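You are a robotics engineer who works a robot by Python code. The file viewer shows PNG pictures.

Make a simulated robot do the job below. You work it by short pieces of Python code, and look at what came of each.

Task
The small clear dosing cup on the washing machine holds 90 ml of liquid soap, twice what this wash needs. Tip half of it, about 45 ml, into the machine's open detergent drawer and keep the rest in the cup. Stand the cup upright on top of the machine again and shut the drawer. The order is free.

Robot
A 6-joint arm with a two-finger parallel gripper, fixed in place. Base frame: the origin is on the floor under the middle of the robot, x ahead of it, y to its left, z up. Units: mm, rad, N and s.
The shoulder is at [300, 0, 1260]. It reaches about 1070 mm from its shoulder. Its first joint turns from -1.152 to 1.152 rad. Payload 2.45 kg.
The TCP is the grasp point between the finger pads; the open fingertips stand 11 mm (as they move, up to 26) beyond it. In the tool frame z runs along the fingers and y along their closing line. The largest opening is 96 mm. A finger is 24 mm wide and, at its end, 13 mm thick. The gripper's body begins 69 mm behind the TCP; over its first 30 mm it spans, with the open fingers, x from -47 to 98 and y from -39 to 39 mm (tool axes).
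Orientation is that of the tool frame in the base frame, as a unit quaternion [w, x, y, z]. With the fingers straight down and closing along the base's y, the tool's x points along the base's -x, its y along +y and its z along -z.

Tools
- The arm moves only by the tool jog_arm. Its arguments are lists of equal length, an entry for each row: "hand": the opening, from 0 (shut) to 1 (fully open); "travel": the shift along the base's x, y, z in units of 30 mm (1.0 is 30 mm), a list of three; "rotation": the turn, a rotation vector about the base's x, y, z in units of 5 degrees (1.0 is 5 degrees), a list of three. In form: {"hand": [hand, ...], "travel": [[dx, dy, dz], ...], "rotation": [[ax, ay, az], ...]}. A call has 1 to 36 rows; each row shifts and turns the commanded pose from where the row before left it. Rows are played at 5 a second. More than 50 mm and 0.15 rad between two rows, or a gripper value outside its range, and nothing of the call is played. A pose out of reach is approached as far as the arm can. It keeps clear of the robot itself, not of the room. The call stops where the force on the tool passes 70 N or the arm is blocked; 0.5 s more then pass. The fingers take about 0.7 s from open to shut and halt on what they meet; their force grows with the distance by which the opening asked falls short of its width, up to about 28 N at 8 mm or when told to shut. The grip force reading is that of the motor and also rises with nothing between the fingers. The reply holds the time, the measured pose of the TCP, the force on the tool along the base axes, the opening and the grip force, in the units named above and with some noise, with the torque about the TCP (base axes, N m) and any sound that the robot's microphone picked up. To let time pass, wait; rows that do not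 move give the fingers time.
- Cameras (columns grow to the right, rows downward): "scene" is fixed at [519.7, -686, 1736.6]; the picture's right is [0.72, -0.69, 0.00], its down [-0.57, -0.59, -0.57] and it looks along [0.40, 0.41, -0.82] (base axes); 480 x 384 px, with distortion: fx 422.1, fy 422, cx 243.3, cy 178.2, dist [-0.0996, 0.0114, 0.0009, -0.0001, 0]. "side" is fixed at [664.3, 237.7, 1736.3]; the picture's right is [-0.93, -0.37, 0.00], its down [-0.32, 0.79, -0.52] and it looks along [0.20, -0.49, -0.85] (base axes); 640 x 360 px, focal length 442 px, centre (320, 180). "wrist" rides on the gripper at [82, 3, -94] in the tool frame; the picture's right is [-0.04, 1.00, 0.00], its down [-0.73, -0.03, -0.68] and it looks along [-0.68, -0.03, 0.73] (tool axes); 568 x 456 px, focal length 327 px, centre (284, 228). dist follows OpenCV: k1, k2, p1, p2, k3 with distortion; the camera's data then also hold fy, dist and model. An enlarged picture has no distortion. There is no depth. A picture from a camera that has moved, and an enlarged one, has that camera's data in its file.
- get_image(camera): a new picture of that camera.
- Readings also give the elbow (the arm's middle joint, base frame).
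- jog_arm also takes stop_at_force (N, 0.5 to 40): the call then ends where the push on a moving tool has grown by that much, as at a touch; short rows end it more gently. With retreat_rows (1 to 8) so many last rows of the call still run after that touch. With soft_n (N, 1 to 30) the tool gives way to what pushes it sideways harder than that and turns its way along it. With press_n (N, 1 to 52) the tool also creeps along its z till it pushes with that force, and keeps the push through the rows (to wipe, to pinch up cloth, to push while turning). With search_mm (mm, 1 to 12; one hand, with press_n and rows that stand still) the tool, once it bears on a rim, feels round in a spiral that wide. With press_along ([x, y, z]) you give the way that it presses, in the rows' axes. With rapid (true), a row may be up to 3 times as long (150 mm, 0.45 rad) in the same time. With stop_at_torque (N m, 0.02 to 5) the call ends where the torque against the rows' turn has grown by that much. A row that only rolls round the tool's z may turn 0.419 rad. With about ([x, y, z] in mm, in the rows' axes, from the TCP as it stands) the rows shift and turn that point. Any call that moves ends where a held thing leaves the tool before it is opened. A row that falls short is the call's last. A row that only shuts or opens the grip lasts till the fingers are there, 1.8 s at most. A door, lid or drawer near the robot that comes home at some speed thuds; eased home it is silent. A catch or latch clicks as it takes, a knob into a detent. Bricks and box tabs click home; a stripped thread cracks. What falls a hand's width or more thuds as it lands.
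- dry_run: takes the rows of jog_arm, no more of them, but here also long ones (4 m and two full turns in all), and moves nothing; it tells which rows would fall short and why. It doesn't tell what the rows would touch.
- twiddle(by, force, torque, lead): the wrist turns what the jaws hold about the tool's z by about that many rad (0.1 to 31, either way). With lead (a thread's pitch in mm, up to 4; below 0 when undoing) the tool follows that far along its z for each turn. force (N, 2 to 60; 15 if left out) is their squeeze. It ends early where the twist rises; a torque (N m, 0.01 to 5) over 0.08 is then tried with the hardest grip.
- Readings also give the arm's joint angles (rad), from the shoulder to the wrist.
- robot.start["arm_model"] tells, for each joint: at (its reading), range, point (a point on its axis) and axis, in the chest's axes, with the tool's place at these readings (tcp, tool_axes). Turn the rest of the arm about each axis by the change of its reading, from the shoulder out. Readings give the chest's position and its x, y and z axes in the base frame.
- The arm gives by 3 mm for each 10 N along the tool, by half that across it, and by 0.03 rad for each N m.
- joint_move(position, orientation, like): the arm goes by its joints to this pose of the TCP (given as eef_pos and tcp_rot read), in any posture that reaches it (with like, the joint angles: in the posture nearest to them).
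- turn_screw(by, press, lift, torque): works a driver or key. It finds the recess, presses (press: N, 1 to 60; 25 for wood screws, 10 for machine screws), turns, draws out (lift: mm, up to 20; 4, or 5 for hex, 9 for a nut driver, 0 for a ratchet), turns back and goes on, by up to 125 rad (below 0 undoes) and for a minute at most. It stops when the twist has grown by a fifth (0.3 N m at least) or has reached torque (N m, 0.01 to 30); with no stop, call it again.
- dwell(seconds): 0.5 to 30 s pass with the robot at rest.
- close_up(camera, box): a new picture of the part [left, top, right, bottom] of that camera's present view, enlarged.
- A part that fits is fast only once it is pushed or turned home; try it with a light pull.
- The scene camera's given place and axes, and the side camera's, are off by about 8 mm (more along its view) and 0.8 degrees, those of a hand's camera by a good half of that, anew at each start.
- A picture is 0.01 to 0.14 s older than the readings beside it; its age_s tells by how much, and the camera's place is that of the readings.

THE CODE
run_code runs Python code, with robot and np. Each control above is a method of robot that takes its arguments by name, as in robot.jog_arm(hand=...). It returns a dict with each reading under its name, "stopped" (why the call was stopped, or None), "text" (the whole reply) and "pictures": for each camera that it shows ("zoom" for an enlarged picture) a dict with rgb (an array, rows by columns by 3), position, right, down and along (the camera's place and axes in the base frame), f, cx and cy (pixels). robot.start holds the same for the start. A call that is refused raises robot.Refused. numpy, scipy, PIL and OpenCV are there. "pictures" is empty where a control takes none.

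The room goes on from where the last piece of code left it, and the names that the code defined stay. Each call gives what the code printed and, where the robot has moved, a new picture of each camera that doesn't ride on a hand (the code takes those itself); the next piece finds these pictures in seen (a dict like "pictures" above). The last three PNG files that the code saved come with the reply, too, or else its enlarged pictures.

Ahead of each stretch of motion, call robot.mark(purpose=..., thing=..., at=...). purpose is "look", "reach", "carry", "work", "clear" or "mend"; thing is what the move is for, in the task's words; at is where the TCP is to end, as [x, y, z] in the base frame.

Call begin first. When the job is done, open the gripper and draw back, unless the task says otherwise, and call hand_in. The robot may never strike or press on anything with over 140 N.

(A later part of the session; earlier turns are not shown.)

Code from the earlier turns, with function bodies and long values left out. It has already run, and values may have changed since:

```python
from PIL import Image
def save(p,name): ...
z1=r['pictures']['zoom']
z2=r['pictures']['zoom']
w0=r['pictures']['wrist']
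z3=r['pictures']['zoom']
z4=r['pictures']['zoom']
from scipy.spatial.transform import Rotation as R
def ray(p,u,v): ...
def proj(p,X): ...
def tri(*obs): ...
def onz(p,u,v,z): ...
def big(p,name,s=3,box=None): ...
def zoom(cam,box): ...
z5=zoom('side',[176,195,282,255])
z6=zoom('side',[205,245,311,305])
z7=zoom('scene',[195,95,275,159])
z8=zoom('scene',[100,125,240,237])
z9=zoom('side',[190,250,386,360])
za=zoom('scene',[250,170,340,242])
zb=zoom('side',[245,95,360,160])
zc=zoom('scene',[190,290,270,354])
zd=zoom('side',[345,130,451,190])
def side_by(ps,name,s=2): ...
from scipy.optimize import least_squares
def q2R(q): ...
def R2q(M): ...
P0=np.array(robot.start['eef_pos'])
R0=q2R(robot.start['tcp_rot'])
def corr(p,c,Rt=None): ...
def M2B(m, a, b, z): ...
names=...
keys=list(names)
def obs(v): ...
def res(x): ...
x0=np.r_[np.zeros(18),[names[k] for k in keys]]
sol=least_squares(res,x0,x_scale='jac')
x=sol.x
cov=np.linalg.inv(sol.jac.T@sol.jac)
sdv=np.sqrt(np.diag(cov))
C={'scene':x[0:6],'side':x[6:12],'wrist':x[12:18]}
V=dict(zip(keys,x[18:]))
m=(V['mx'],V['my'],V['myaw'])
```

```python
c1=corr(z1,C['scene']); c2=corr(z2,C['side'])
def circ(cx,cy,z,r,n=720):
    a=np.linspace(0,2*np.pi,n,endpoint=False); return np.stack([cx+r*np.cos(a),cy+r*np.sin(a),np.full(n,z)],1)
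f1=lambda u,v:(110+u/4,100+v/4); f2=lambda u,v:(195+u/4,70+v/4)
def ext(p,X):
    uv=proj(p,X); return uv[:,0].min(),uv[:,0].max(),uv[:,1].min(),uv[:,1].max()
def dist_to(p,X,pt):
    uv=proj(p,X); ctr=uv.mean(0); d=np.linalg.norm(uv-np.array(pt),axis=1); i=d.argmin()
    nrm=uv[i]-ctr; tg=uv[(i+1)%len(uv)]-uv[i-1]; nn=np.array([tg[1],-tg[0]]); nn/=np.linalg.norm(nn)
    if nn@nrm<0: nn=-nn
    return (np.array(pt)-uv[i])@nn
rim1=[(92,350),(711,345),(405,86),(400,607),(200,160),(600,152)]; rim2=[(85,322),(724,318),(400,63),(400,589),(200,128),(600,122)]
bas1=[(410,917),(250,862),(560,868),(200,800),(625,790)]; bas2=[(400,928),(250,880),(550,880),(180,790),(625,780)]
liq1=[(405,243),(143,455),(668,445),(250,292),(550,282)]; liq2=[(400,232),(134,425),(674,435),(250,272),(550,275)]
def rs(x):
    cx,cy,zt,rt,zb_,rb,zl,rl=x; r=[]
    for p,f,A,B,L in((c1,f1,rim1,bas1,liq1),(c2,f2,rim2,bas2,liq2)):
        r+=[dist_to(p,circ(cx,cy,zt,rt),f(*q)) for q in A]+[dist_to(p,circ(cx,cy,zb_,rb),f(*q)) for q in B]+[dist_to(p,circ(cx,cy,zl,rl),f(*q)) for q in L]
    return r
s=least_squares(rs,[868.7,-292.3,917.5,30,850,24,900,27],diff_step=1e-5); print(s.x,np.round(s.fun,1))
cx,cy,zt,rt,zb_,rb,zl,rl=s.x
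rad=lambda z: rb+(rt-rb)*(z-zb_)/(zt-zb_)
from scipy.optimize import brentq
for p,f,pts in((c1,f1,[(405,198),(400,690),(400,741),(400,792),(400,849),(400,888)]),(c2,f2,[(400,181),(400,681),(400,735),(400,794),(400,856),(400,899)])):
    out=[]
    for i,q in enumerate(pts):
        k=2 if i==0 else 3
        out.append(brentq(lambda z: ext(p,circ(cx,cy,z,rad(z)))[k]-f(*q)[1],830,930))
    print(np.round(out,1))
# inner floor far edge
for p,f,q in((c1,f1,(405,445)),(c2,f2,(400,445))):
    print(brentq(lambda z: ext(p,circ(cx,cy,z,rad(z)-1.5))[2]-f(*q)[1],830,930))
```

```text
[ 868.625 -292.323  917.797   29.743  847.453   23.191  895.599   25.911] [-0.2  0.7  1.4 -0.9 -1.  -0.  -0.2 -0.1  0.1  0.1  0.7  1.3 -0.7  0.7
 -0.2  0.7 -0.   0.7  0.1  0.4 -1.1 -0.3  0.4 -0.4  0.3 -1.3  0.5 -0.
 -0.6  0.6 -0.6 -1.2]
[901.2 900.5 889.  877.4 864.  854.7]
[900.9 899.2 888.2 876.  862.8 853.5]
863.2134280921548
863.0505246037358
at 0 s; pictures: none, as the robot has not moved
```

```python
def vol_plane(th,head=0.,r0=22.8,r1=28.8,H=67.0):
    # volume below a level plane 'head' mm above the lowest inner rim point, tilt th
    z=(np.arange(400)+.5)/400*H; r=r0+(r1-r0)*z/H
    s_,c_=np.sin(th),np.cos(th)
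    # height = z cos - x sin <= H cos - r1 sin + head
    x0=(z*c_-(H*c_-r1*s_+head))/s_; u=np.clip(x0/r,-1,1)
    return float((r*r*(np.arccos(u)-u*np.sqrt(1-u*u))).sum()*H/400/1000)
for d in range(30,76,3): print(d,[round(vol_plane(np.radians(d),h),1) for h in(0,1,2,3)])
AM=robot.start['arm_model']; chest=np.array(robot.start['chest position']); CA=np.array(robot.start['chest axes']).T
idx=[0,1,3,4,5,6]
def fk(q):
    Rm=np.eye(3); p=np.zeros(3); pts=[]
    for k,i in enumerate(idx):
        a=np.array(AM['axis'][i]); a=a/np.linalg.norm(a); o=np.array(AM['point'][i])
        pts.append(chest+CA@(Rm@o+p))
        Ri=R.from_rotvec(a*(q[k]-AM['at'][i])).as_matrix()
        p=p+Rm@(o-Ri@o); Rm=Rm@Ri
    return chest+CA@(Rm@np.array(AM['tcp'])+p), CA@Rm@np.array(AM['tool_axes']).T, pts
q0=np.array([AM['at'][i] for i in idx]); lo=np.array([AM['range'][i][0] for i in idx]); hi=np.array([AM['range'][i][1] for i in idx])
def ik(P,M,qi):
    def e(q):
        p,r,_=fk(q); return np.r_[(p-P),300*R.from_matrix(r@M.T).as_rotvec()]
    s=least_squares(e,qi); return s.x,np.abs(s.fun).max()
def Rtool(head,pitch):
    h=np.array([np.cos(np.radians(head)),np.sin(np.radians(head)),0]); p=np.radians(pitch)
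    z=h*np.cos(p)-np.array([0,0,1])*np.sin(p); y=np.array([-h[1],h[0],0]); return np.stack([np.cross(y,z),y,z],1)
print(fk(q0)[0],Rtool(0,90))
print('drawer centre',M2B(m,-66,-120,810))
for head in(-45,-35,-25):
  for pitch in(5,10,15,20):
    qg,e=ik(np.array([868.6,-292.3,888]),Rtool(head,pitch),np.array([.4,1.4,1.7,0,-.8,0]))
    print(head,pitch,'grasp',qg,fk(qg)[2][2].round())
    for hp in(-45,-25,-10):
        L=M2B(m,-55,-120,850); M=Rtool(hp,pitch+66); Mc=M@Rtool(0,pitch).T
        P=L-Mc@np.array([29,0,30]); qp,e=ik(P,M,q0); print('     pour',hp,qp,P.round())
```

```text
30 [100.6, 103.3, 106.0, 108.6]
33 [96.0, 98.7, 101.5, 104.2]
36 [91.1, 94.0, 96.8, 99.6]
39 [86.0, 88.9, 91.8, 94.7]
42 [80.6, 83.6, 86.6, 89.5]
45 [74.8, 77.9, 81.0, 84.0]
48 [68.5, 71.7, 74.9, 78.1]
51 [61.6, 64.9, 68.3, 71.6]
54 [54.1, 57.5, 61.0, 64.5]
57 [46.5, 49.9, 53.3, 56.8]
60 [39.1, 42.4, 45.8, 49.2]
63 [32.2, 35.3, 38.5, 41.8]
66 [25.8, 28.7, 31.7, 34.9]
69 [19.9, 22.6, 25.4, 28.4]
72 [14.5, 17.0, 19.6, 22.4]
75 [9.8, 12.0, 14.4, 16.9]
[1015.727 -102.4    886.485] [[-1. -0.  0.]
 [ 0.  1.  0.]
 [-0.  0. -1.]]
drawer centre [952.346 -70.386 810.   ]
-45 5 grasp [ 0.319  0.016  1.892 -0.872 -0.625  0.812] [346. -15. 815.]
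     pour -45 [-0.001  0.462  1.724 -0.249 -1.936  0.668] [932. -50. 864.]
     pour -25 [ 0.055  0.42   1.793 -0.128 -1.901  0.32 ] [925. -62. 864.]
     pour -10 [ 0.106  0.408  1.813 -0.023 -1.89   0.057] [922. -71. 864.]
-45 10 grasp [ 0.321  0.032  1.924 -0.731 -0.721  0.68 ] [352. -18. 816.]
     pour -45 [ 0.021  0.493  1.686 -0.185 -1.995  0.673] [932. -50. 864.]
     pour -25 [ 0.067  0.46   1.743 -0.095 -1.973  0.322] [925. -62. 864.]
     pour -10 [ 0.108  0.45   1.76  -0.017 -1.966  0.058] [922. -71. 864.]
-45 15 grasp [ 0.326  0.053  1.949 -0.623 -0.825  0.581] [361. -21. 818.]
     pour -45 [ 0.042  0.525  1.643 -0.119 -2.048  0.682] [932. -50. 864.]
     pour -25 [ 0.079  0.498  1.688 -0.061 -2.039  0.326] [925. -62. 864.]
     pour -10 [ 0.111  0.491  1.702 -0.011 -2.036  0.058] [922. -71. 864.]
-45 20 grasp [ 0.331  0.078  1.968 -0.538 -0.935  0.506] [372. -25. 819.]
     pour -45 [ 0.063  0.556  1.595 -0.053 -2.097  0.694] [932. -50. 864.]
     pour -25 [ 0.09   0.536  1.629 -0.027 -2.099  0.332] [925. -62. 864.]
     pour -10 [ 0.113  0.531  1.639 -0.005 -2.1    0.059] [922. -71. 864.]
-35 5 grasp [ 0.404 -0.012  1.923 -0.467 -0.473  0.44 ] [333. -14. 814.]
     pour -45 [-0.001  0.462  1.724 -0.249 -1.936  0.668] [932. -50. 864.]
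     pour -25 [ 0.055  0.42   1.793 -0.128 -1.901  0.32 ] [925. -62. 864.]
     pour -10 [ 0.106  0.408  1.813 -0.023 -1.89   0.057] [922. -71. 864.]
-35 10 grasp [ 0.405  0.004  1.955 -0.366 -0.598  0.343] [340. -17. 815.]
     pour -45 [ 0.021  0.493  1.686 -0.185 -1.995  0.673] [932. -50. 864.]
     pour -25 [ 0.067  0.46   1.743 -0.095 -1.973  0.322] [925. -62. 864.]
     pour -10 [ 0.108  0.45   1.76  -0.017 -1.966  0.058] [922. -71. 864.]
-35 15 grasp [ 0.407  0.026  1.98  -0.3   -0.725  0.281] [349. -21. 816.]
     pour -45 [ 0.042  0.525  1.643 -0.119 -2.048  0.682] [932. -50. 864.]
     pour -25 [ 0.079  0.498  1.688 -0.061 -2.039  0.326] [925. -62. 864.]
     pour -10 [ 0.111  0.491  1.702 -0.011 -2.036  0.058] [922. -71. 864.]
-35 20 grasp [ 0.41   0.053  1.998 -0.252 -0.852  0.238] [360. -26. 818.]
     pour -45 [ 0.063  0.556  1.595 -0.053 -2.097  0.694] [932. -50. 864.]
     pour -25 [ 0.09   0.536  1.629 -0.027 -2.099  0.332] [925. -62. 864.]
     pour -10 [ 0.113  0.531  1.639 -0.005 -2.1    0.059] [922. -71. 864.]
-25 5 grasp [ 0.495 -0.019  1.93   0.14  -0.432 -0.132] [329. -16. 814.]
     pour -45 [-0.001  0.462  1.724 -0.249 -1.936  0.668] [932. -50. 864.]
     pour -25 [ 0.055  0.42   1.793 -0.128 -1.901  0.32 ] [925. -62. 864.]
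     pour -10 [ 0.106  0.408  1.813 -0.023 -1.89   0.057] [922. -71. 864.]
-25 10 grasp [ 0.495 -0.002  1.961  0.107 -0.566 -0.1  ] [336. -19. 815.]
     pour -45 [ 0.021  0.493  1.686 -0.185 -1.995  0.673] [932. -50. 864.]
     pour -25 [ 0.067  0.46   1.743 -0.095 -1.973  0.322] [925. -62. 864.]
     pour -10 [ 0.108  0.45   1.76  -0.017 -1.966  0.058] [922. -71. 864.]
-25 15 grasp [ 0.494  0.02   1.986  0.086 -0.7   -0.081] [344. -24. 816.]
     pour -45 [ 0.042  0.525  1.643 -0.119 -2.048  0.682] [932. -50. 864.]
     pour -25 [ 0.079  0.498  1.688 -0.061 -2.039  0.326] [925. -62. 864.]
     pour -10 [ 0.111  0.491  1.702 -0.011 -2.036  0.058] [922. -71. 864.]
-25 20 grasp [ 0.493  0.048  2.005  0.072 -0.833 -0.068] [355. -30. 817.]
     pour -45 [ 0.063  0.556  1.595 -0.053 -2.097  0.694] [932. -50. 864.]
     pour -25 [ 0.09   0.536  1.629 -0.027 -2.099  0.332] [925. -62. 864.]
     pour -10 [ 0.113  0.531  1.639 -0.005 -2.1    0.059] [922. -71. 864.]
at 0 s; pictures: none, as the robot has not moved
```

```python
from scipy.spatial.transform import Slerp
nM=np.array([np.cos(m[2]),np.sin(m[2]),0]); tM=np.array([-nM[1],nM[0],0]); UP=np.array([0,0,1.])
def B2M(X):
    X=np.asarray(X,float); d=X-np.array([m[0],m[1],0]); return np.stack([d@nM,d@tM,X[...,2]],-1)
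print('cup',B2M([868.6,-292.3,900]),'knob',B2M(tri((c1,93,259),(corr(z4,C['side']),449,48))[0]))
vz=onz(corr(z3,C['scene']),421,82,955); print('vase approx',B2M(vz))
def boxpts(x,y,z,n=4):
    g=np.meshgrid(np.linspace(*x,n),np.linspace(*y,n),np.linspace(*z,n)); return np.stack([a.ravel() for a in g],1)
def handpts(w):
    h=w/2; tip=11 if w>90 else 26
    return np.vstack([boxpts((-12,12),(h,h+13),(-25,tip)),boxpts((-12,12),(-h-13,-h),(-25,tip)),boxpts((-16,16),(h,h+20),(-40,-20)),boxpts((-16,16),(-h-20,-h),(-40,-20)),
      boxpts((-47,40),(-42,42),(-150,-69),5),boxpts((40,100),(-22,25),(-135,-69),5),boxpts((-50,50),(-50,50),(-270,-150))])
def dbox(Q,a,b,z):
    l=np.array([a[0],b[0],z[0]]); u=np.array([a[1],b[1],z[1]]); return np.linalg.norm(np.maximum(0,np.maximum(l-Q,Q-u)),axis=1).min()
def dcyl(Q,a,b,r,z):
    d=np.maximum(0,np.hypot(Q[:,0]-a,Q[:,1]-b)-r); e=np.maximum(0,np.maximum(z[0]-Q[:,2],Q[:,2]-z[1])); return np.hypot(d,e).min()
cupM=B2M([868.6,-292.3,900]); vM=B2M(vz)
def clear(P,M,w,extra=None,dout=0):
    Hh=handpts(w)
    if extra is not None: Hh=np.vstack([Hh,extra])
    Q=B2M(P+Hh@M.T)
    return dict(mach=dbox(Q,(0,600),(-600,0),(0,849)),drawer=dbox(Q,(-163+dout,0),(-190,-50),(748,824)),knob=dbox(Q,(-30,0),(-320,-275),(760,815)),
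      cup=dcyl(Q,cupM[0],cupM[1],30,(848,918)),vase=dcyl(Q,vM[0],vM[1],72,(848,960)),door=dbox(Q,(-480,0),(-110,-20),(200,700)))
def cur(r): return np.array(r['eef_pos'],float),q2R(r['tcp_rot'])
def rows(P,M,poses):
    H,T,Rr=[],[],[]
    for p,mm,h in poses:
        T.append(list(map(float,(p-P)/30))); Rr.append(list(map(float,R.from_matrix(mm@M.T).as_rotvec()/np.radians(5)))); H.append(float(h)); P,M=p,mm
    return dict(hand=H,travel=T,rotation=Rr)
def ease(n):
    u=np.arange(1,n+1)/n; return 0.5-0.5*np.cos(np.pi*u)
def bez(pts,s):
    pts=[np.array(p,float) for p in pts]
    while len(pts)>1: pts=[a*(1-s)+b*s for a,b in zip(pts[:-1],pts[1:])]
    return pts[0]
def check(P,M,poses,q,w=None,extra=None,dout=0):
    for p,mm,h in poses:
        q,e=ik(p,mm,q); cl=clear(p,mm,w or h*96,extra,dout)
        print(B2M(p).round(),'step %.0f %.3f'%(np.linalg.norm(p-P),np.linalg.norm(R.from_matrix(mm@M.T).as_rotvec())),q.round(2),{k:round(v) for k,v in cl.items() if v<70}); P,M=p,mm
    return q
HEAD,PITCH=-35,12
Mg=Rtool(HEAD,PITCH); Pg=np.array([868.6,-292.3,881.]); Ppre=Pg-75*Mg[:,2]
ctrl=[P0,M2B(m,-70,-150,925),Ppre-85*Mg[:,2]+15*tM,Ppre]
poses=[(bez(ctrl,s),Rtool(HEAD*s,90+(PITCH-90)*s),1.0) for s in ease(20)]
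check(P0,R0,poses,q0)
print(robot.dry_run(**rows(P0,R0,poses))['text'])
```

```text
cup [  32.179 -335.917  900.   ] knob [ -22.158 -296.655  796.076]
vase approx [ 120.788 -141.548  955.   ]
[  0. -98. 887.] step 2 0.011 [ 0.14  0.79  1.22  0.   -2.01 -0.14] {'mach': 27, 'drawer': 52, 'vase': 0}
[  -4. -101.  889.] step 5 0.027 [ 0.14  0.77  1.27  0.   -2.01 -0.13] {'mach': 29, 'drawer': 54, 'vase': 0}
[ -10. -107.  892.] step 9 0.045 [ 0.15  0.73  1.35  0.01 -2.01 -0.11] {'mach': 31, 'drawer': 56, 'vase': 2}
[ -18. -116.  896.] step 13 0.061 [ 0.15  0.68  1.45  0.01 -2.   -0.08] {'mach': 35, 'drawer': 60, 'vase': 13}
[ -28. -128.  900.] step 17 0.076 [ 0.16  0.62  1.57  0.01 -1.99 -0.06] {'mach': 38, 'drawer': 63, 'vase': 29}
[ -39. -145.  904.] step 20 0.089 [ 0.17  0.55  1.7   0.01 -1.97 -0.03] {'mach': 42, 'drawer': 66, 'vase': 47}
[ -50. -166.  908.] step 24 0.100 [ 0.18  0.47  1.83  0.01 -1.93 -0.01] {'mach': 49, 'drawer': 69, 'vase': 67}
[ -61. -190.  910.] step 26 0.108 [ 0.2   0.39  1.95 -0.01 -1.87  0.01] {'mach': 56}
[ -70. -216.  912.] step 28 0.114 [ 0.22  0.3   2.06 -0.02 -1.79  0.03] {'mach': 63, 'cup': 64}
[ -77. -243.  913.] step 28 0.117 [ 0.25  0.21  2.16 -0.04 -1.68  0.04] {'mach': 69, 'cup': 51}
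[ -81. -268.  912.] step 26 0.117 [ 0.28  0.12  2.22 -0.05 -1.56  0.06] {'cup': 45}
[ -82. -292.  911.] step 23 0.114 [ 0.3   0.04  2.27 -0.08 -1.41  0.07] {'cup': 46}
[ -79. -311.  909.] step 20 0.108 [ 0.33 -0.03  2.28 -0.1  -1.27  0.09] {'cup': 51}
[ -75. -326.  906.] step 16 0.100 [ 0.35 -0.08  2.28 -0.13 -1.12  0.12] {'mach': 67, 'cup': 54}
[ -68. -337.  904.] step 13 0.089 [ 0.36 -0.12  2.26 -0.18 -0.99  0.16] {'mach': 61, 'cup': 55}
[ -60. -344.  901.] step 11 0.076 [ 0.37 -0.14  2.23 -0.23 -0.88  0.21] {'mach': 54, 'cup': 54}
[ -52. -347.  899.] step 9 0.061 [ 0.37 -0.14  2.2  -0.29 -0.8   0.26] {'mach': 48, 'cup': 52}
[ -46. -348.  898.] step 7 0.045 [ 0.37 -0.14  2.17 -0.34 -0.74  0.31] {'mach': 44, 'cup': 50}
[ -42. -349.  897.] step 4 0.027 [ 0.36 -0.14  2.15 -0.37 -0.7   0.35] {'mach': 41, 'knob': 69, 'cup': 48}
[ -40. -349.  897.] step 2 0.009 [ 0.36 -0.14  2.15 -0.39 -0.69  0.36] {'mach': 40, 'knob': 68, 'cup': 47}
every row is in reach
at 0 s; pictures: scene, side
```

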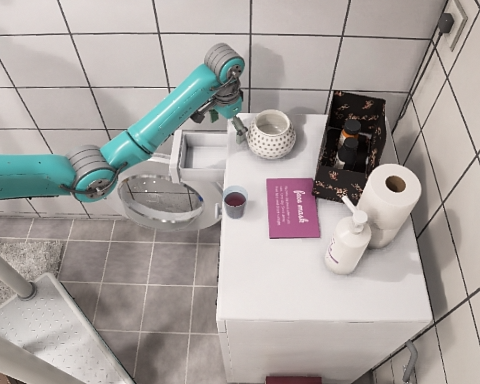

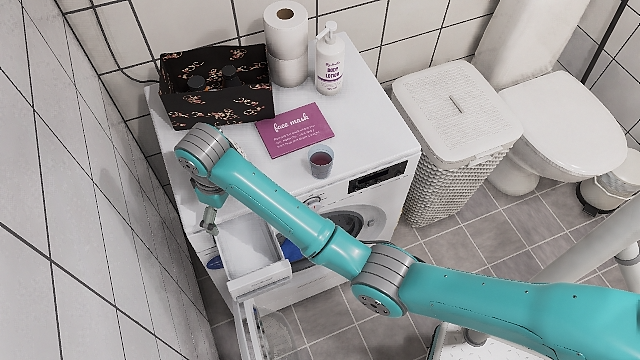

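```python
ctrl=[P0,M2B(m,-80,-130,925),Ppre-70*Mg[:,2]+15*tM,Ppre]
poses=[(bez(ctrl,s),Rtool(HEAD*s,90+(PITCH-90)*(s+0.3*s*(1-s))),1.0) for s in ease(20)]
qq=check(P0,R0,poses,q0)
robot.mark(purpose='reach',thing='dosing cup',at=[float(v) for v in Pg])
r=robot.jog_arm(**rows(P0,R0,poses)); print(r['text'])
Pc,Mc=cur(r); print(Pc-Ppre,R.from_matrix(Mc@Mg.T).as_rotvec())
w1=robot.get_image(camera='wrist')['pictures']['wrist']; big(w1,'a.png',2); P1,M1=Pc,Mc
```

```text
[  0. -97. 887.] step 2 0.014 [ 0.14  0.79  1.22  0.   -2.   -0.14] {'mach': 27, 'drawer': 52, 'vase': 0}
[  -4. -100.  889.] step 5 0.034 [ 0.14  0.76  1.28  0.01 -2.   -0.12] {'mach': 29, 'drawer': 54, 'vase': 0}
[ -11. -104.  892.] step 9 0.055 [ 0.14  0.72  1.37  0.01 -1.99 -0.1 ] {'mach': 31, 'drawer': 56, 'vase': 3}
[ -20. -111.  896.] step 12 0.074 [ 0.14  0.67  1.48  0.02 -1.98 -0.08] {'mach': 34, 'drawer': 59, 'vase': 15}
[ -31. -122.  900.] step 16 0.091 [ 0.15  0.6   1.6   0.02 -1.95 -0.05] {'mach': 38, 'drawer': 63, 'vase': 31}
[ -42. -137.  904.] step 19 0.104 [ 0.15  0.52  1.73  0.01 -1.91 -0.02] {'mach': 42, 'drawer': 66, 'vase': 46}
[ -52. -157.  907.] step 23 0.113 [ 0.16  0.44  1.86 -0.   -1.85  0.  ] {'mach': 48, 'drawer': 68, 'vase': 65}
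[ -62. -180.  910.] step 26 0.119 [ 0.18  0.35  1.98 -0.02 -1.77  0.02] {'mach': 55}
[ -70. -207.  911.] step 27 0.120 [ 0.2   0.25  2.09 -0.03 -1.67  0.04] {'mach': 62}
[ -75. -234.  911.] step 28 0.119 [ 0.23  0.16  2.17 -0.05 -1.55  0.05] {'mach': 66, 'cup': 55}
[ -78. -261.  911.] step 27 0.114 [ 0.26  0.07  2.22 -0.07 -1.41  0.07] {'mach': 69, 'cup': 44}
[ -78. -286.  909.] step 25 0.107 [ 0.29 -0.    2.26 -0.09 -1.27  0.09] {'mach': 68, 'cup': 42}
[ -75. -307.  907.] step 21 0.098 [ 0.32 -0.06  2.27 -0.12 -1.14  0.11] {'mach': 66, 'cup': 46}
[ -70. -323.  905.] step 17 0.087 [ 0.34 -0.1   2.26 -0.15 -1.02  0.14] {'mach': 62, 'cup': 49}
[ -64. -335.  903.] step 14 0.075 [ 0.36 -0.13  2.24 -0.19 -0.91  0.18] {'mach': 57, 'cup': 51}
[ -57. -342.  901.] step 10 0.062 [ 0.37 -0.14  2.21 -0.24 -0.83  0.22] {'mach': 52, 'cup': 51}
[ -50. -346.  899.] step 8 0.049 [ 0.37 -0.14  2.19 -0.3  -0.76  0.27] {'mach': 47, 'cup': 50}
[ -45. -348.  898.] step 6 0.035 [ 0.37 -0.14  2.17 -0.34 -0.72  0.32] {'mach': 43, 'cup': 49}
[ -41. -349.  897.] step 4 0.021 [ 0.36 -0.14  2.15 -0.38 -0.7   0.35] {'mach': 40, 'knob': 69, 'cup': 47}
[ -40. -349.  897.] step 1 0.007 [ 0.36 -0.14  2.15 -0.39 -0.69  0.36] {'mach': 40, 'knob': 68, 'cup': 47}
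time_s: 5.1
eef_pos: [806.8, -250.8, 896.0]
tcp_rot: [0.601, 0.233, 0.74, -0.191]
wrist_force: [-0.1, 0.9, 0.2]
moment: [0.02, -0.03, 0.0]
width: 96.1
grip_force: 0.1
joint angles: [0.367, -0.145, 0.0, 2.147, -0.386, -0.679, 0.354]
elbow: [277.4, 8.9, 816.2]
joints allow a turn about the tool's z of: [2.618, -3.316]
chest position: [301.1, -0.2, 1260.7]
chest axes: [[1.0, 0.0, -0.0008], [0.0, 1.0, 0.0], [0.0008, 0.0, 1.0]]
[-1.706 -0.578 -0.593] [-0.004 -0.002 -0.001]
at 5 s; pictures: scene, side, a.png
```

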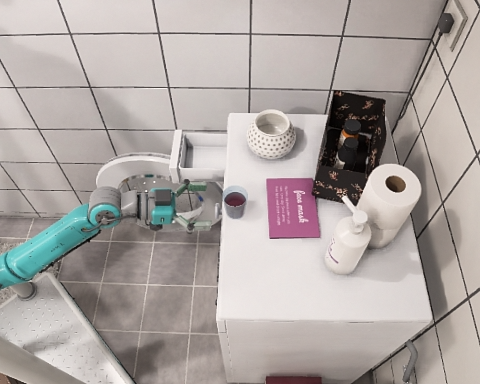

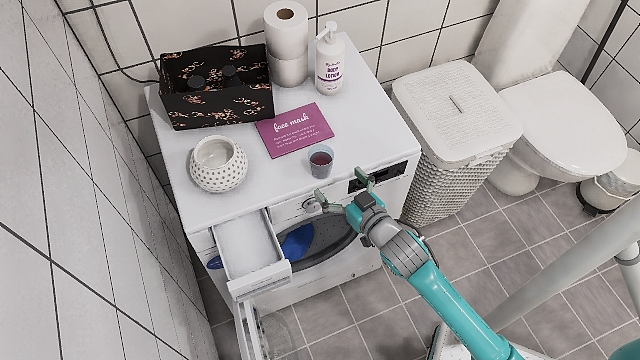

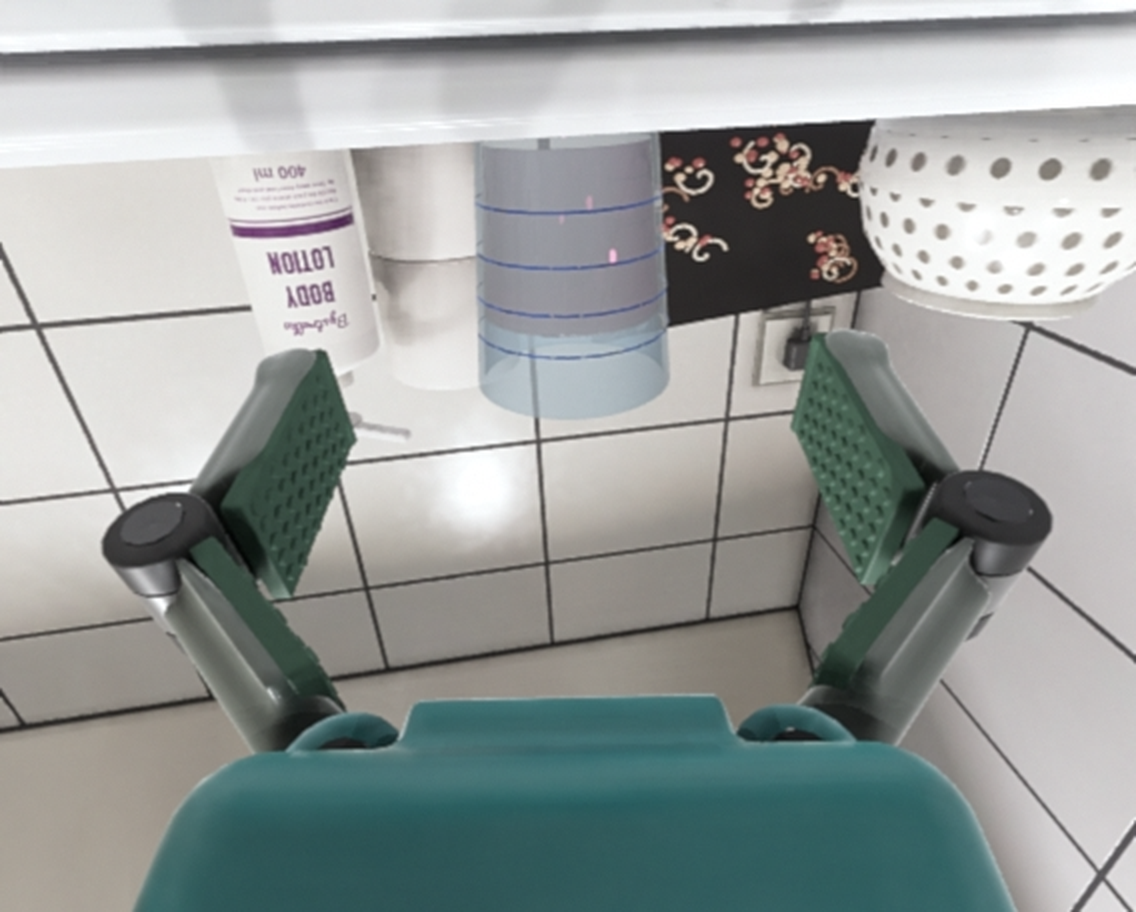

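```python
from PIL import ImageDraw
wz1=zoom('wrist',[185,55,385,215])
cw=corr(wz1,C['wrist'],M1)
def overlay(p,curves,name,s=2,rot=False):
    im=Image.fromarray(p['rgb']).resize((p['rgb'].shape[1]*s,p['rgb'].shape[0]*s),Image.LANCZOS); d=ImageDraw.Draw(im)
    for X,col in curves:
        for u,v in proj(p,np.atleast_2d(X)): d.ellipse([(u+.5)*s-1.2,(v+.5)*s-1.2,(u+.5)*s+1.2,(v+.5)*s+1.2],fill=col)
    if rot: im=im.rotate(180)
    im.save(name)
overlay(cw,[(circ(cx,cy,z,rad(z),60),'red') for z in(zb_,863.5,877,888.7,900.3,zt)]+[(circ(cx,cy,zl,rl,60),'yellow')],'a.png')
big(wz1,'b.png',2)
zs1=zoom('side',[290,135,396,225]); zs2=zoom('scene',[165,170,255,242])
T=lambda x,y,z: P1+M1@np.array([x,y,z])
fp=np.array([T(a*11.7,b*48,11.3) for a in(1,-1) for b in(1,-1)])
overlay(corr(zs1,C['side']),[(fp,'red')],'c1.png'); overlay(corr(zs2,C['scene']),[(fp,'red')],'c2.png')
a_,b_=Image.open('c1.png'),Image.open('c2.png'); o=Image.new('RGB',(a_.width+b_.width,max(a_.height,b_.height))); o.paste(a_,(0,0)); o.paste(b_,(a_.width,0)); 
import os; os.remove('c1.png'); os.remove('c2.png'); o.save('c.png')
```

```text
at 5 s; pictures: a.png, b.png
```

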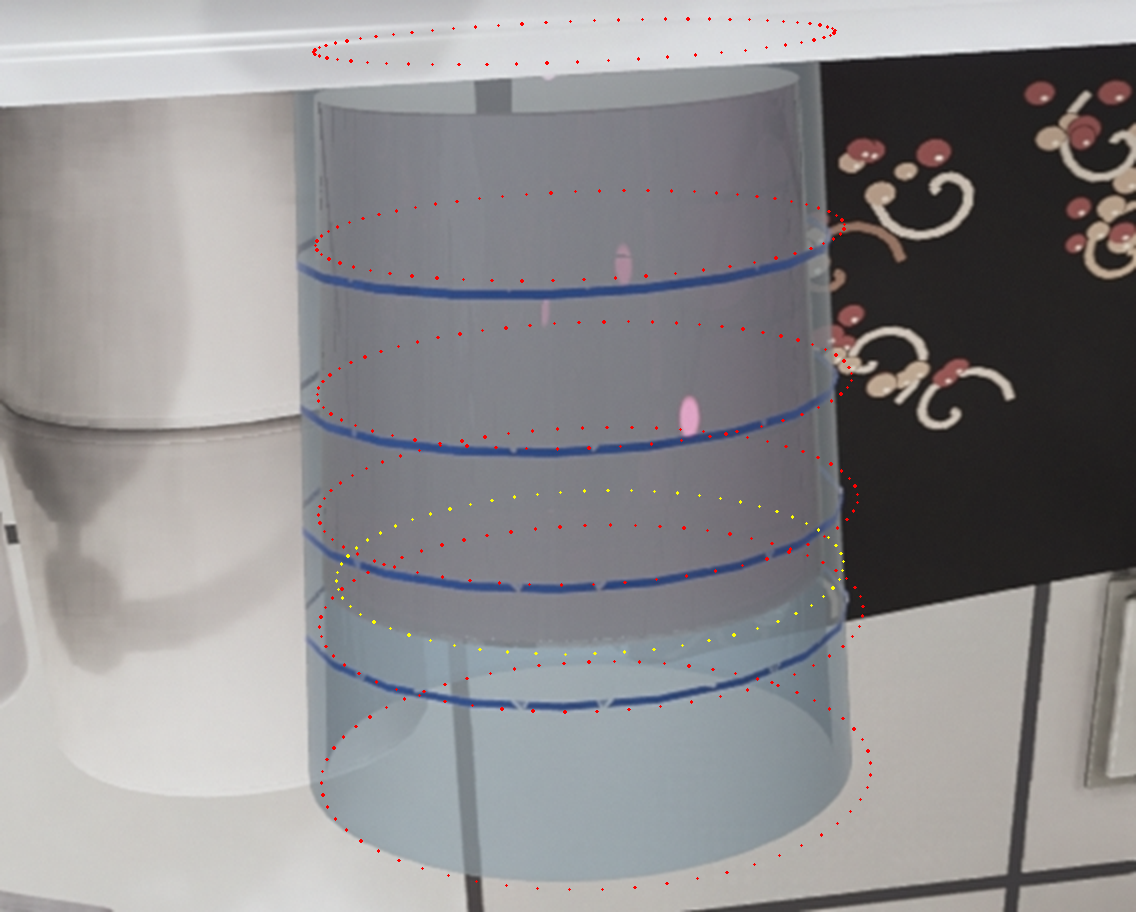

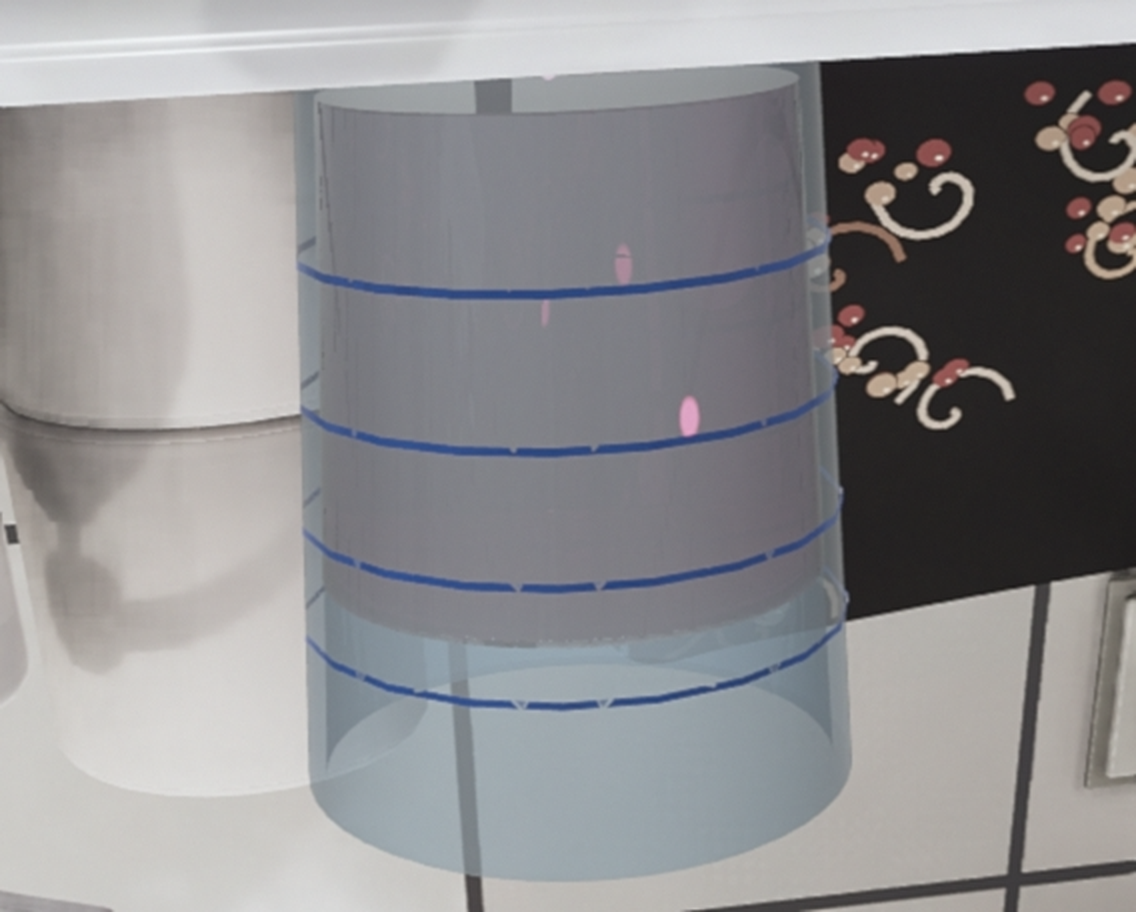

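```python
g=lambda u,v:(u/2-.5,v/2-.5)
def sil(p,cx,cy,zs,rs_,pt,side):
    pts=[]
    for z,r_ in zip(zs,rs_):
        uv=proj(p,circ(cx,cy,z,r_)); pts.append(uv[(side*uv[:,0]).argmax()])
    a,b=pts; d=(b-a)/np.linalg.norm(b-a); return (np.array(pt)-a)@np.array([d[1],-d[0]])
def rs2(x):
    cx,cy,zt,sl,wall,zf,l1,l2,l3,l4,zl=x; ro=lambda z:29.75-sl*(zt-z); r=[]
    for q in[(560,881),(309,775),(851,765),(400,855),(750,850)]: r.append(dist_to(cw,circ(cx,cy,zt,ro(zt)),g(*q)))
    for q in[(590,663),(327,772),(833,762)]: r.append(dist_to(cw,circ(cx,cy,zt,ro(zt)-wall),g(*q)))
    for z,qs in((l1,[(520,294),(352,284),(760,270)]),(l2,[(540,452),(355,435),(765,425)]),(l3,[(560,588),(360,565),(770,555)]),(l4,[(560,707),(362,678),(775,668)])):
        for q in qs: r.append(dist_to(cw,circ(cx,cy,z,ro(z)+.15),g(*q)))
    for q in[(550,645),(400,629),(720,628)]: r.append(dist_to(cw,circ(cx,cy,zl,ro(zl)-wall),g(*q)))
    for q in[(520,114),(315,97),(799,76),(700,102)]: r.append(dist_to(cw,circ(cx,cy,zf,ro(zf)-wall),g(*q)))
    r.append(sil(cw,cx,cy,(850,zt),(ro(850),ro(zt)),g(293,100),-1)); r.append(sil(cw,cx,cy,(850,zt),(ro(850),ro(zt)),g(821,70),1))
    return r
s2=least_squares(rs2,[868,-293,917,.09,1.5,851,864,877,888.5,900,895],diff_step=1e-5,x_scale=[1,1,1,.01,1,1,1,1,1,1,1]); print(s2.x,np.round(s2.fun,1))
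CX,CY,ZT,SL,WALL,ZF,L1,L2,L3,L4,ZL=s2.x
ri=lambda z:29.75-SL*(ZT-z)-WALL
vol=lambda z: np.pi*(z-ZF)*(ri(ZF)**2+ri(ZF)*ri(z)+ri(z)**2)/3/1000
print([round(vol(z),1) for z in(L1,L2,L3,L4,ZL,ZT)],ri(ZF),ri(ZT),ZT-ZF)
```

```text
[ 870.188 -295.495  918.312    0.083    1.931  851.432  864.922  877.934
  889.814  900.837  895.94 ] [ 0.5  0.3 -0.  -0.8 -0.  -0.3  0.2 -0.1 -0.   0.3 -0.2 -0.3 -0.   0.4
  0.1  0.  -0.1  0.4  0.2 -0.6 -0.7 -0.3  1.   0.1 -0.2  0.2 -0.1  0.
 -0. ]
[np.float64(22.1), np.float64(45.4), np.float64(68.7), np.float64(91.9), np.float64(81.4), np.float64(132.2)] 22.24841000172953 27.819144254706337 66.87935820538246
at 5 s; pictures: none, as the robot has not moved
```

```python
Pg=np.array([869.2,-294.2,881.])
poses=[(P1+(Pg-P1)*s,Mg,1.0-0.17*s) for s in ease(9)]
poses+=[(Pg,Mg,h) for h in(0.72,0.62,0.55,0.51,0.51,0.51)]
r=robot.jog_arm(**rows(P1,M1,poses)); print(r['text'])
P2,M2=cur(r)
w2=robot.get_image(camera='wrist')['pictures']['wrist']; big(w2,'a.png',2)
zs=zoom('side',[275,130,381,200]); big(zs,'b.png',2)
zs_=zoom('scene',[185,165,275,237]); big(zs_,'c.png',2)
```

```text
time_s: 9.4
eef_pos: [870.6, -293.2, 881.3]
tcp_rot: [0.599, 0.236, 0.742, -0.188]
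wrist_force: [0.4, -1.1, 0.4]
mean force: [-0.06, 0.05, 0.23]
moment: [0.01, 0.02, 0.02]
width: 53.9
grip_force: 15.2
joint angles: [0.408, 0.012, 0.0, 1.951, -0.335, -0.635, 0.321]
elbow: [342.9, -20.8, 811.7]
joints allow a turn about the tool's z of: [2.618, -3.316]
chest position: [301.2, -0.3, 1260.7]
chest axes: [[1.0, 0.0, -0.0009], [0.0, 1.0, 0.0001], [0.0009, -0.0001, 1.0]]
at 9 s; pictures: scene, side, a.png, b.png, c.png
```

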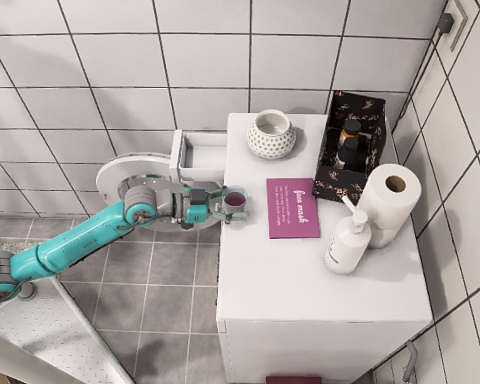

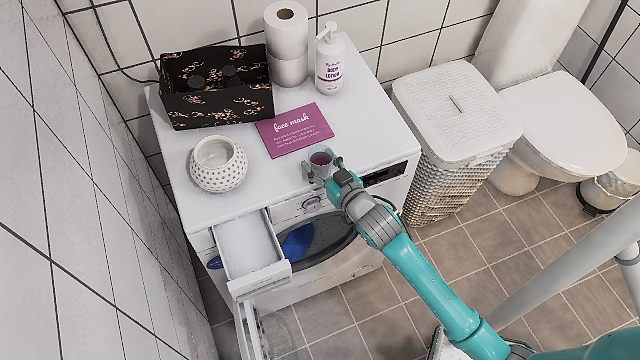

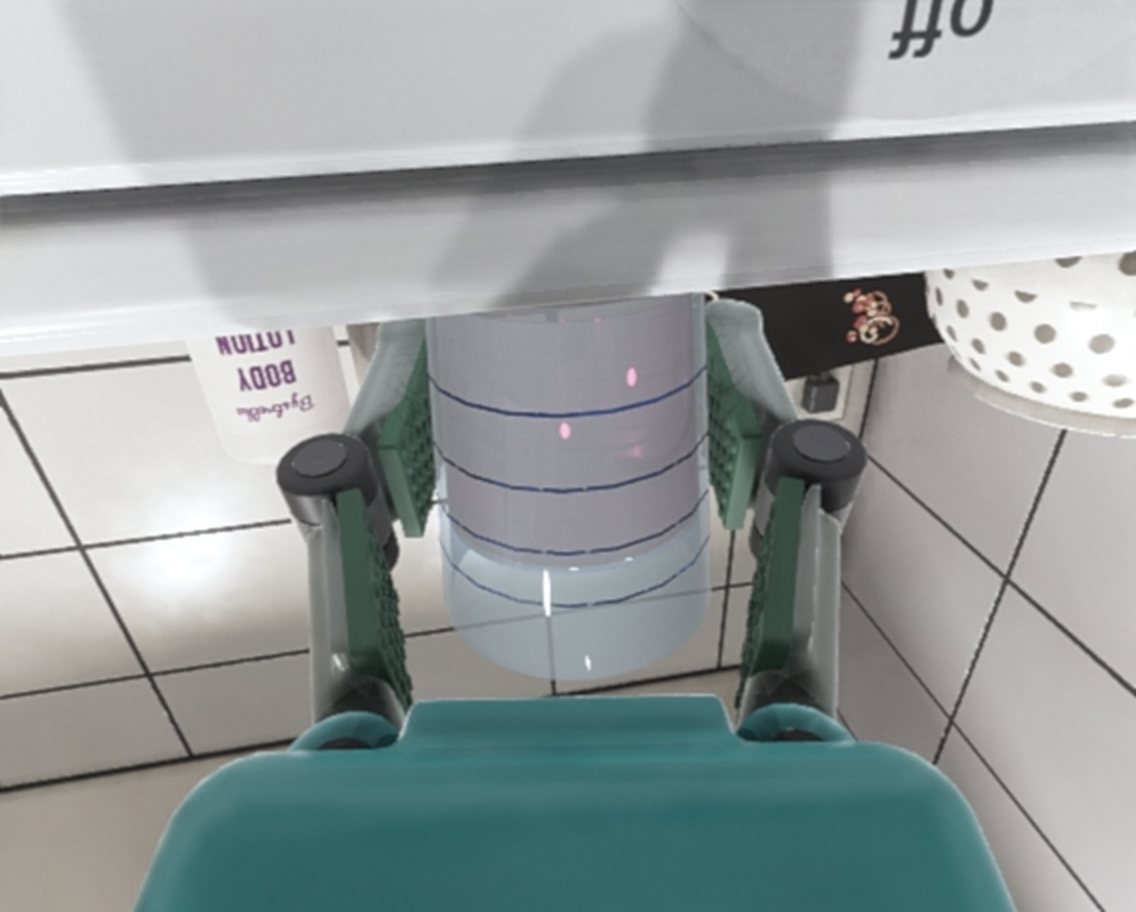

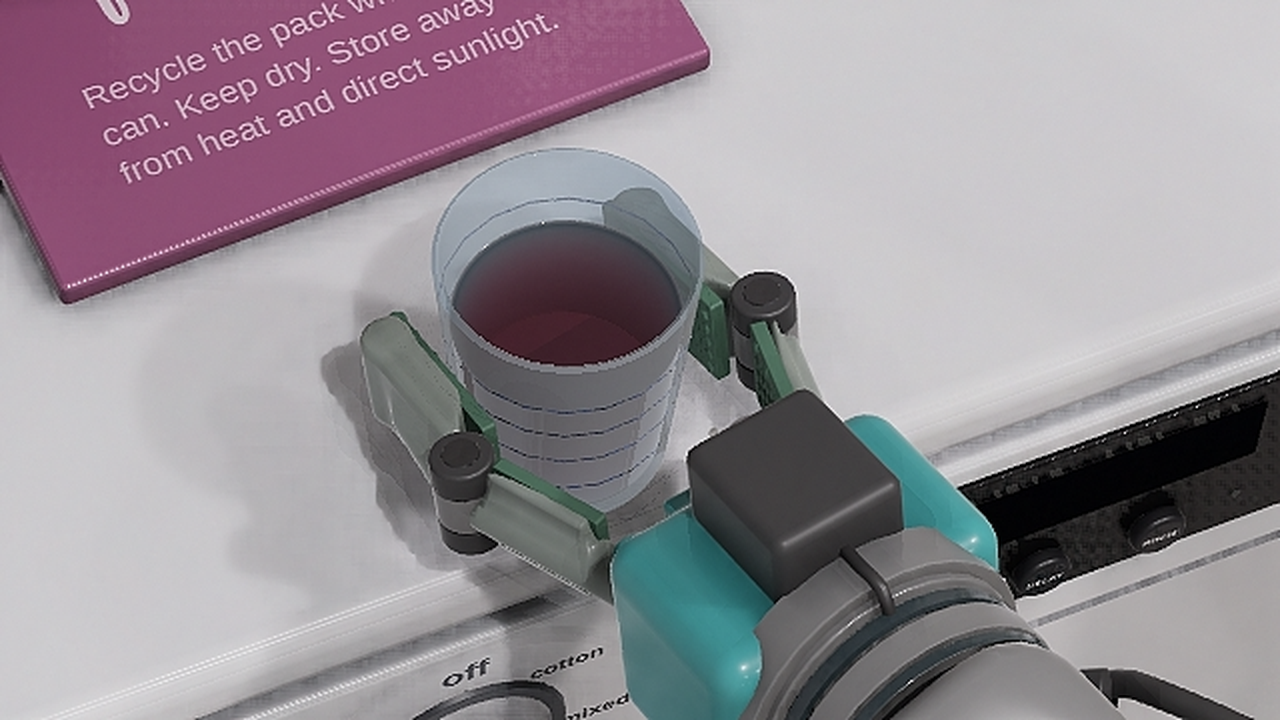

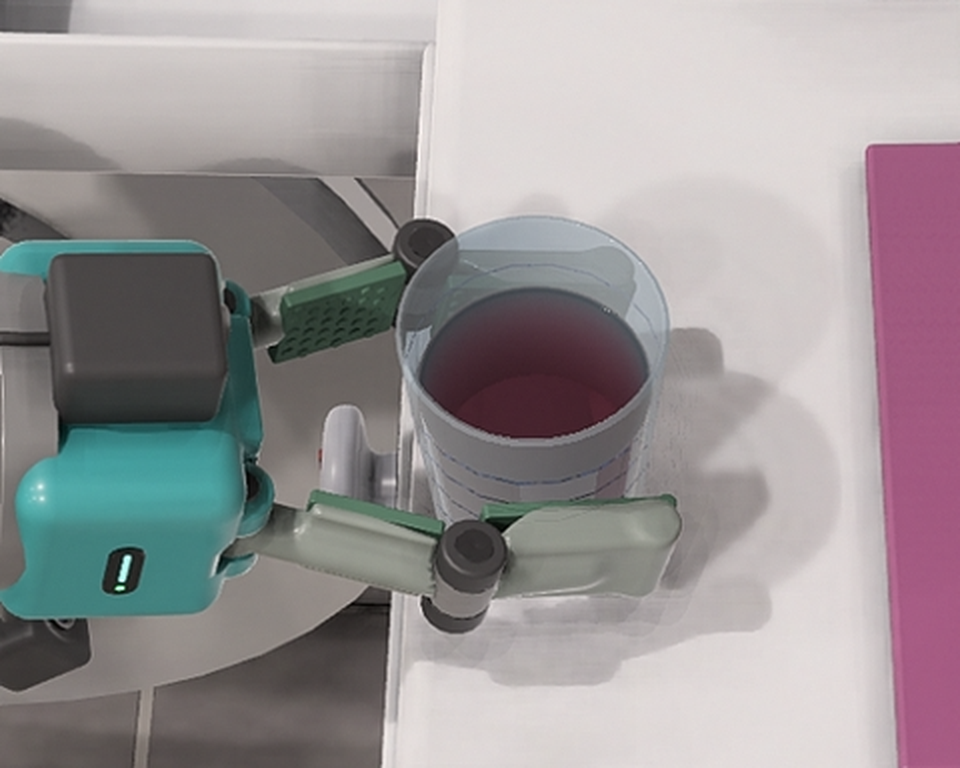

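```python
wz2=zoom('wrist',[150,135,420,351]); cw2=corr(wz2,C['wrist'],M2)
overlay(cw2,[(circ(CX,CY,z,29.75-SL*(ZT-z),60),'red') for z in(L1,L2,L3,L4,ZT)]+[(circ(CX,CY,z,ri(z),60),'yellow') for z in(ZF,ZL)],'a.png'); big(wz2,'b.png',2)
overlay(corr(zs_,C['scene']),[(circ(cx,cy,zt,rt,60),'red')],'c.png')
```

```text
at 9 s; pictures: a.png, b.png, c.png
```

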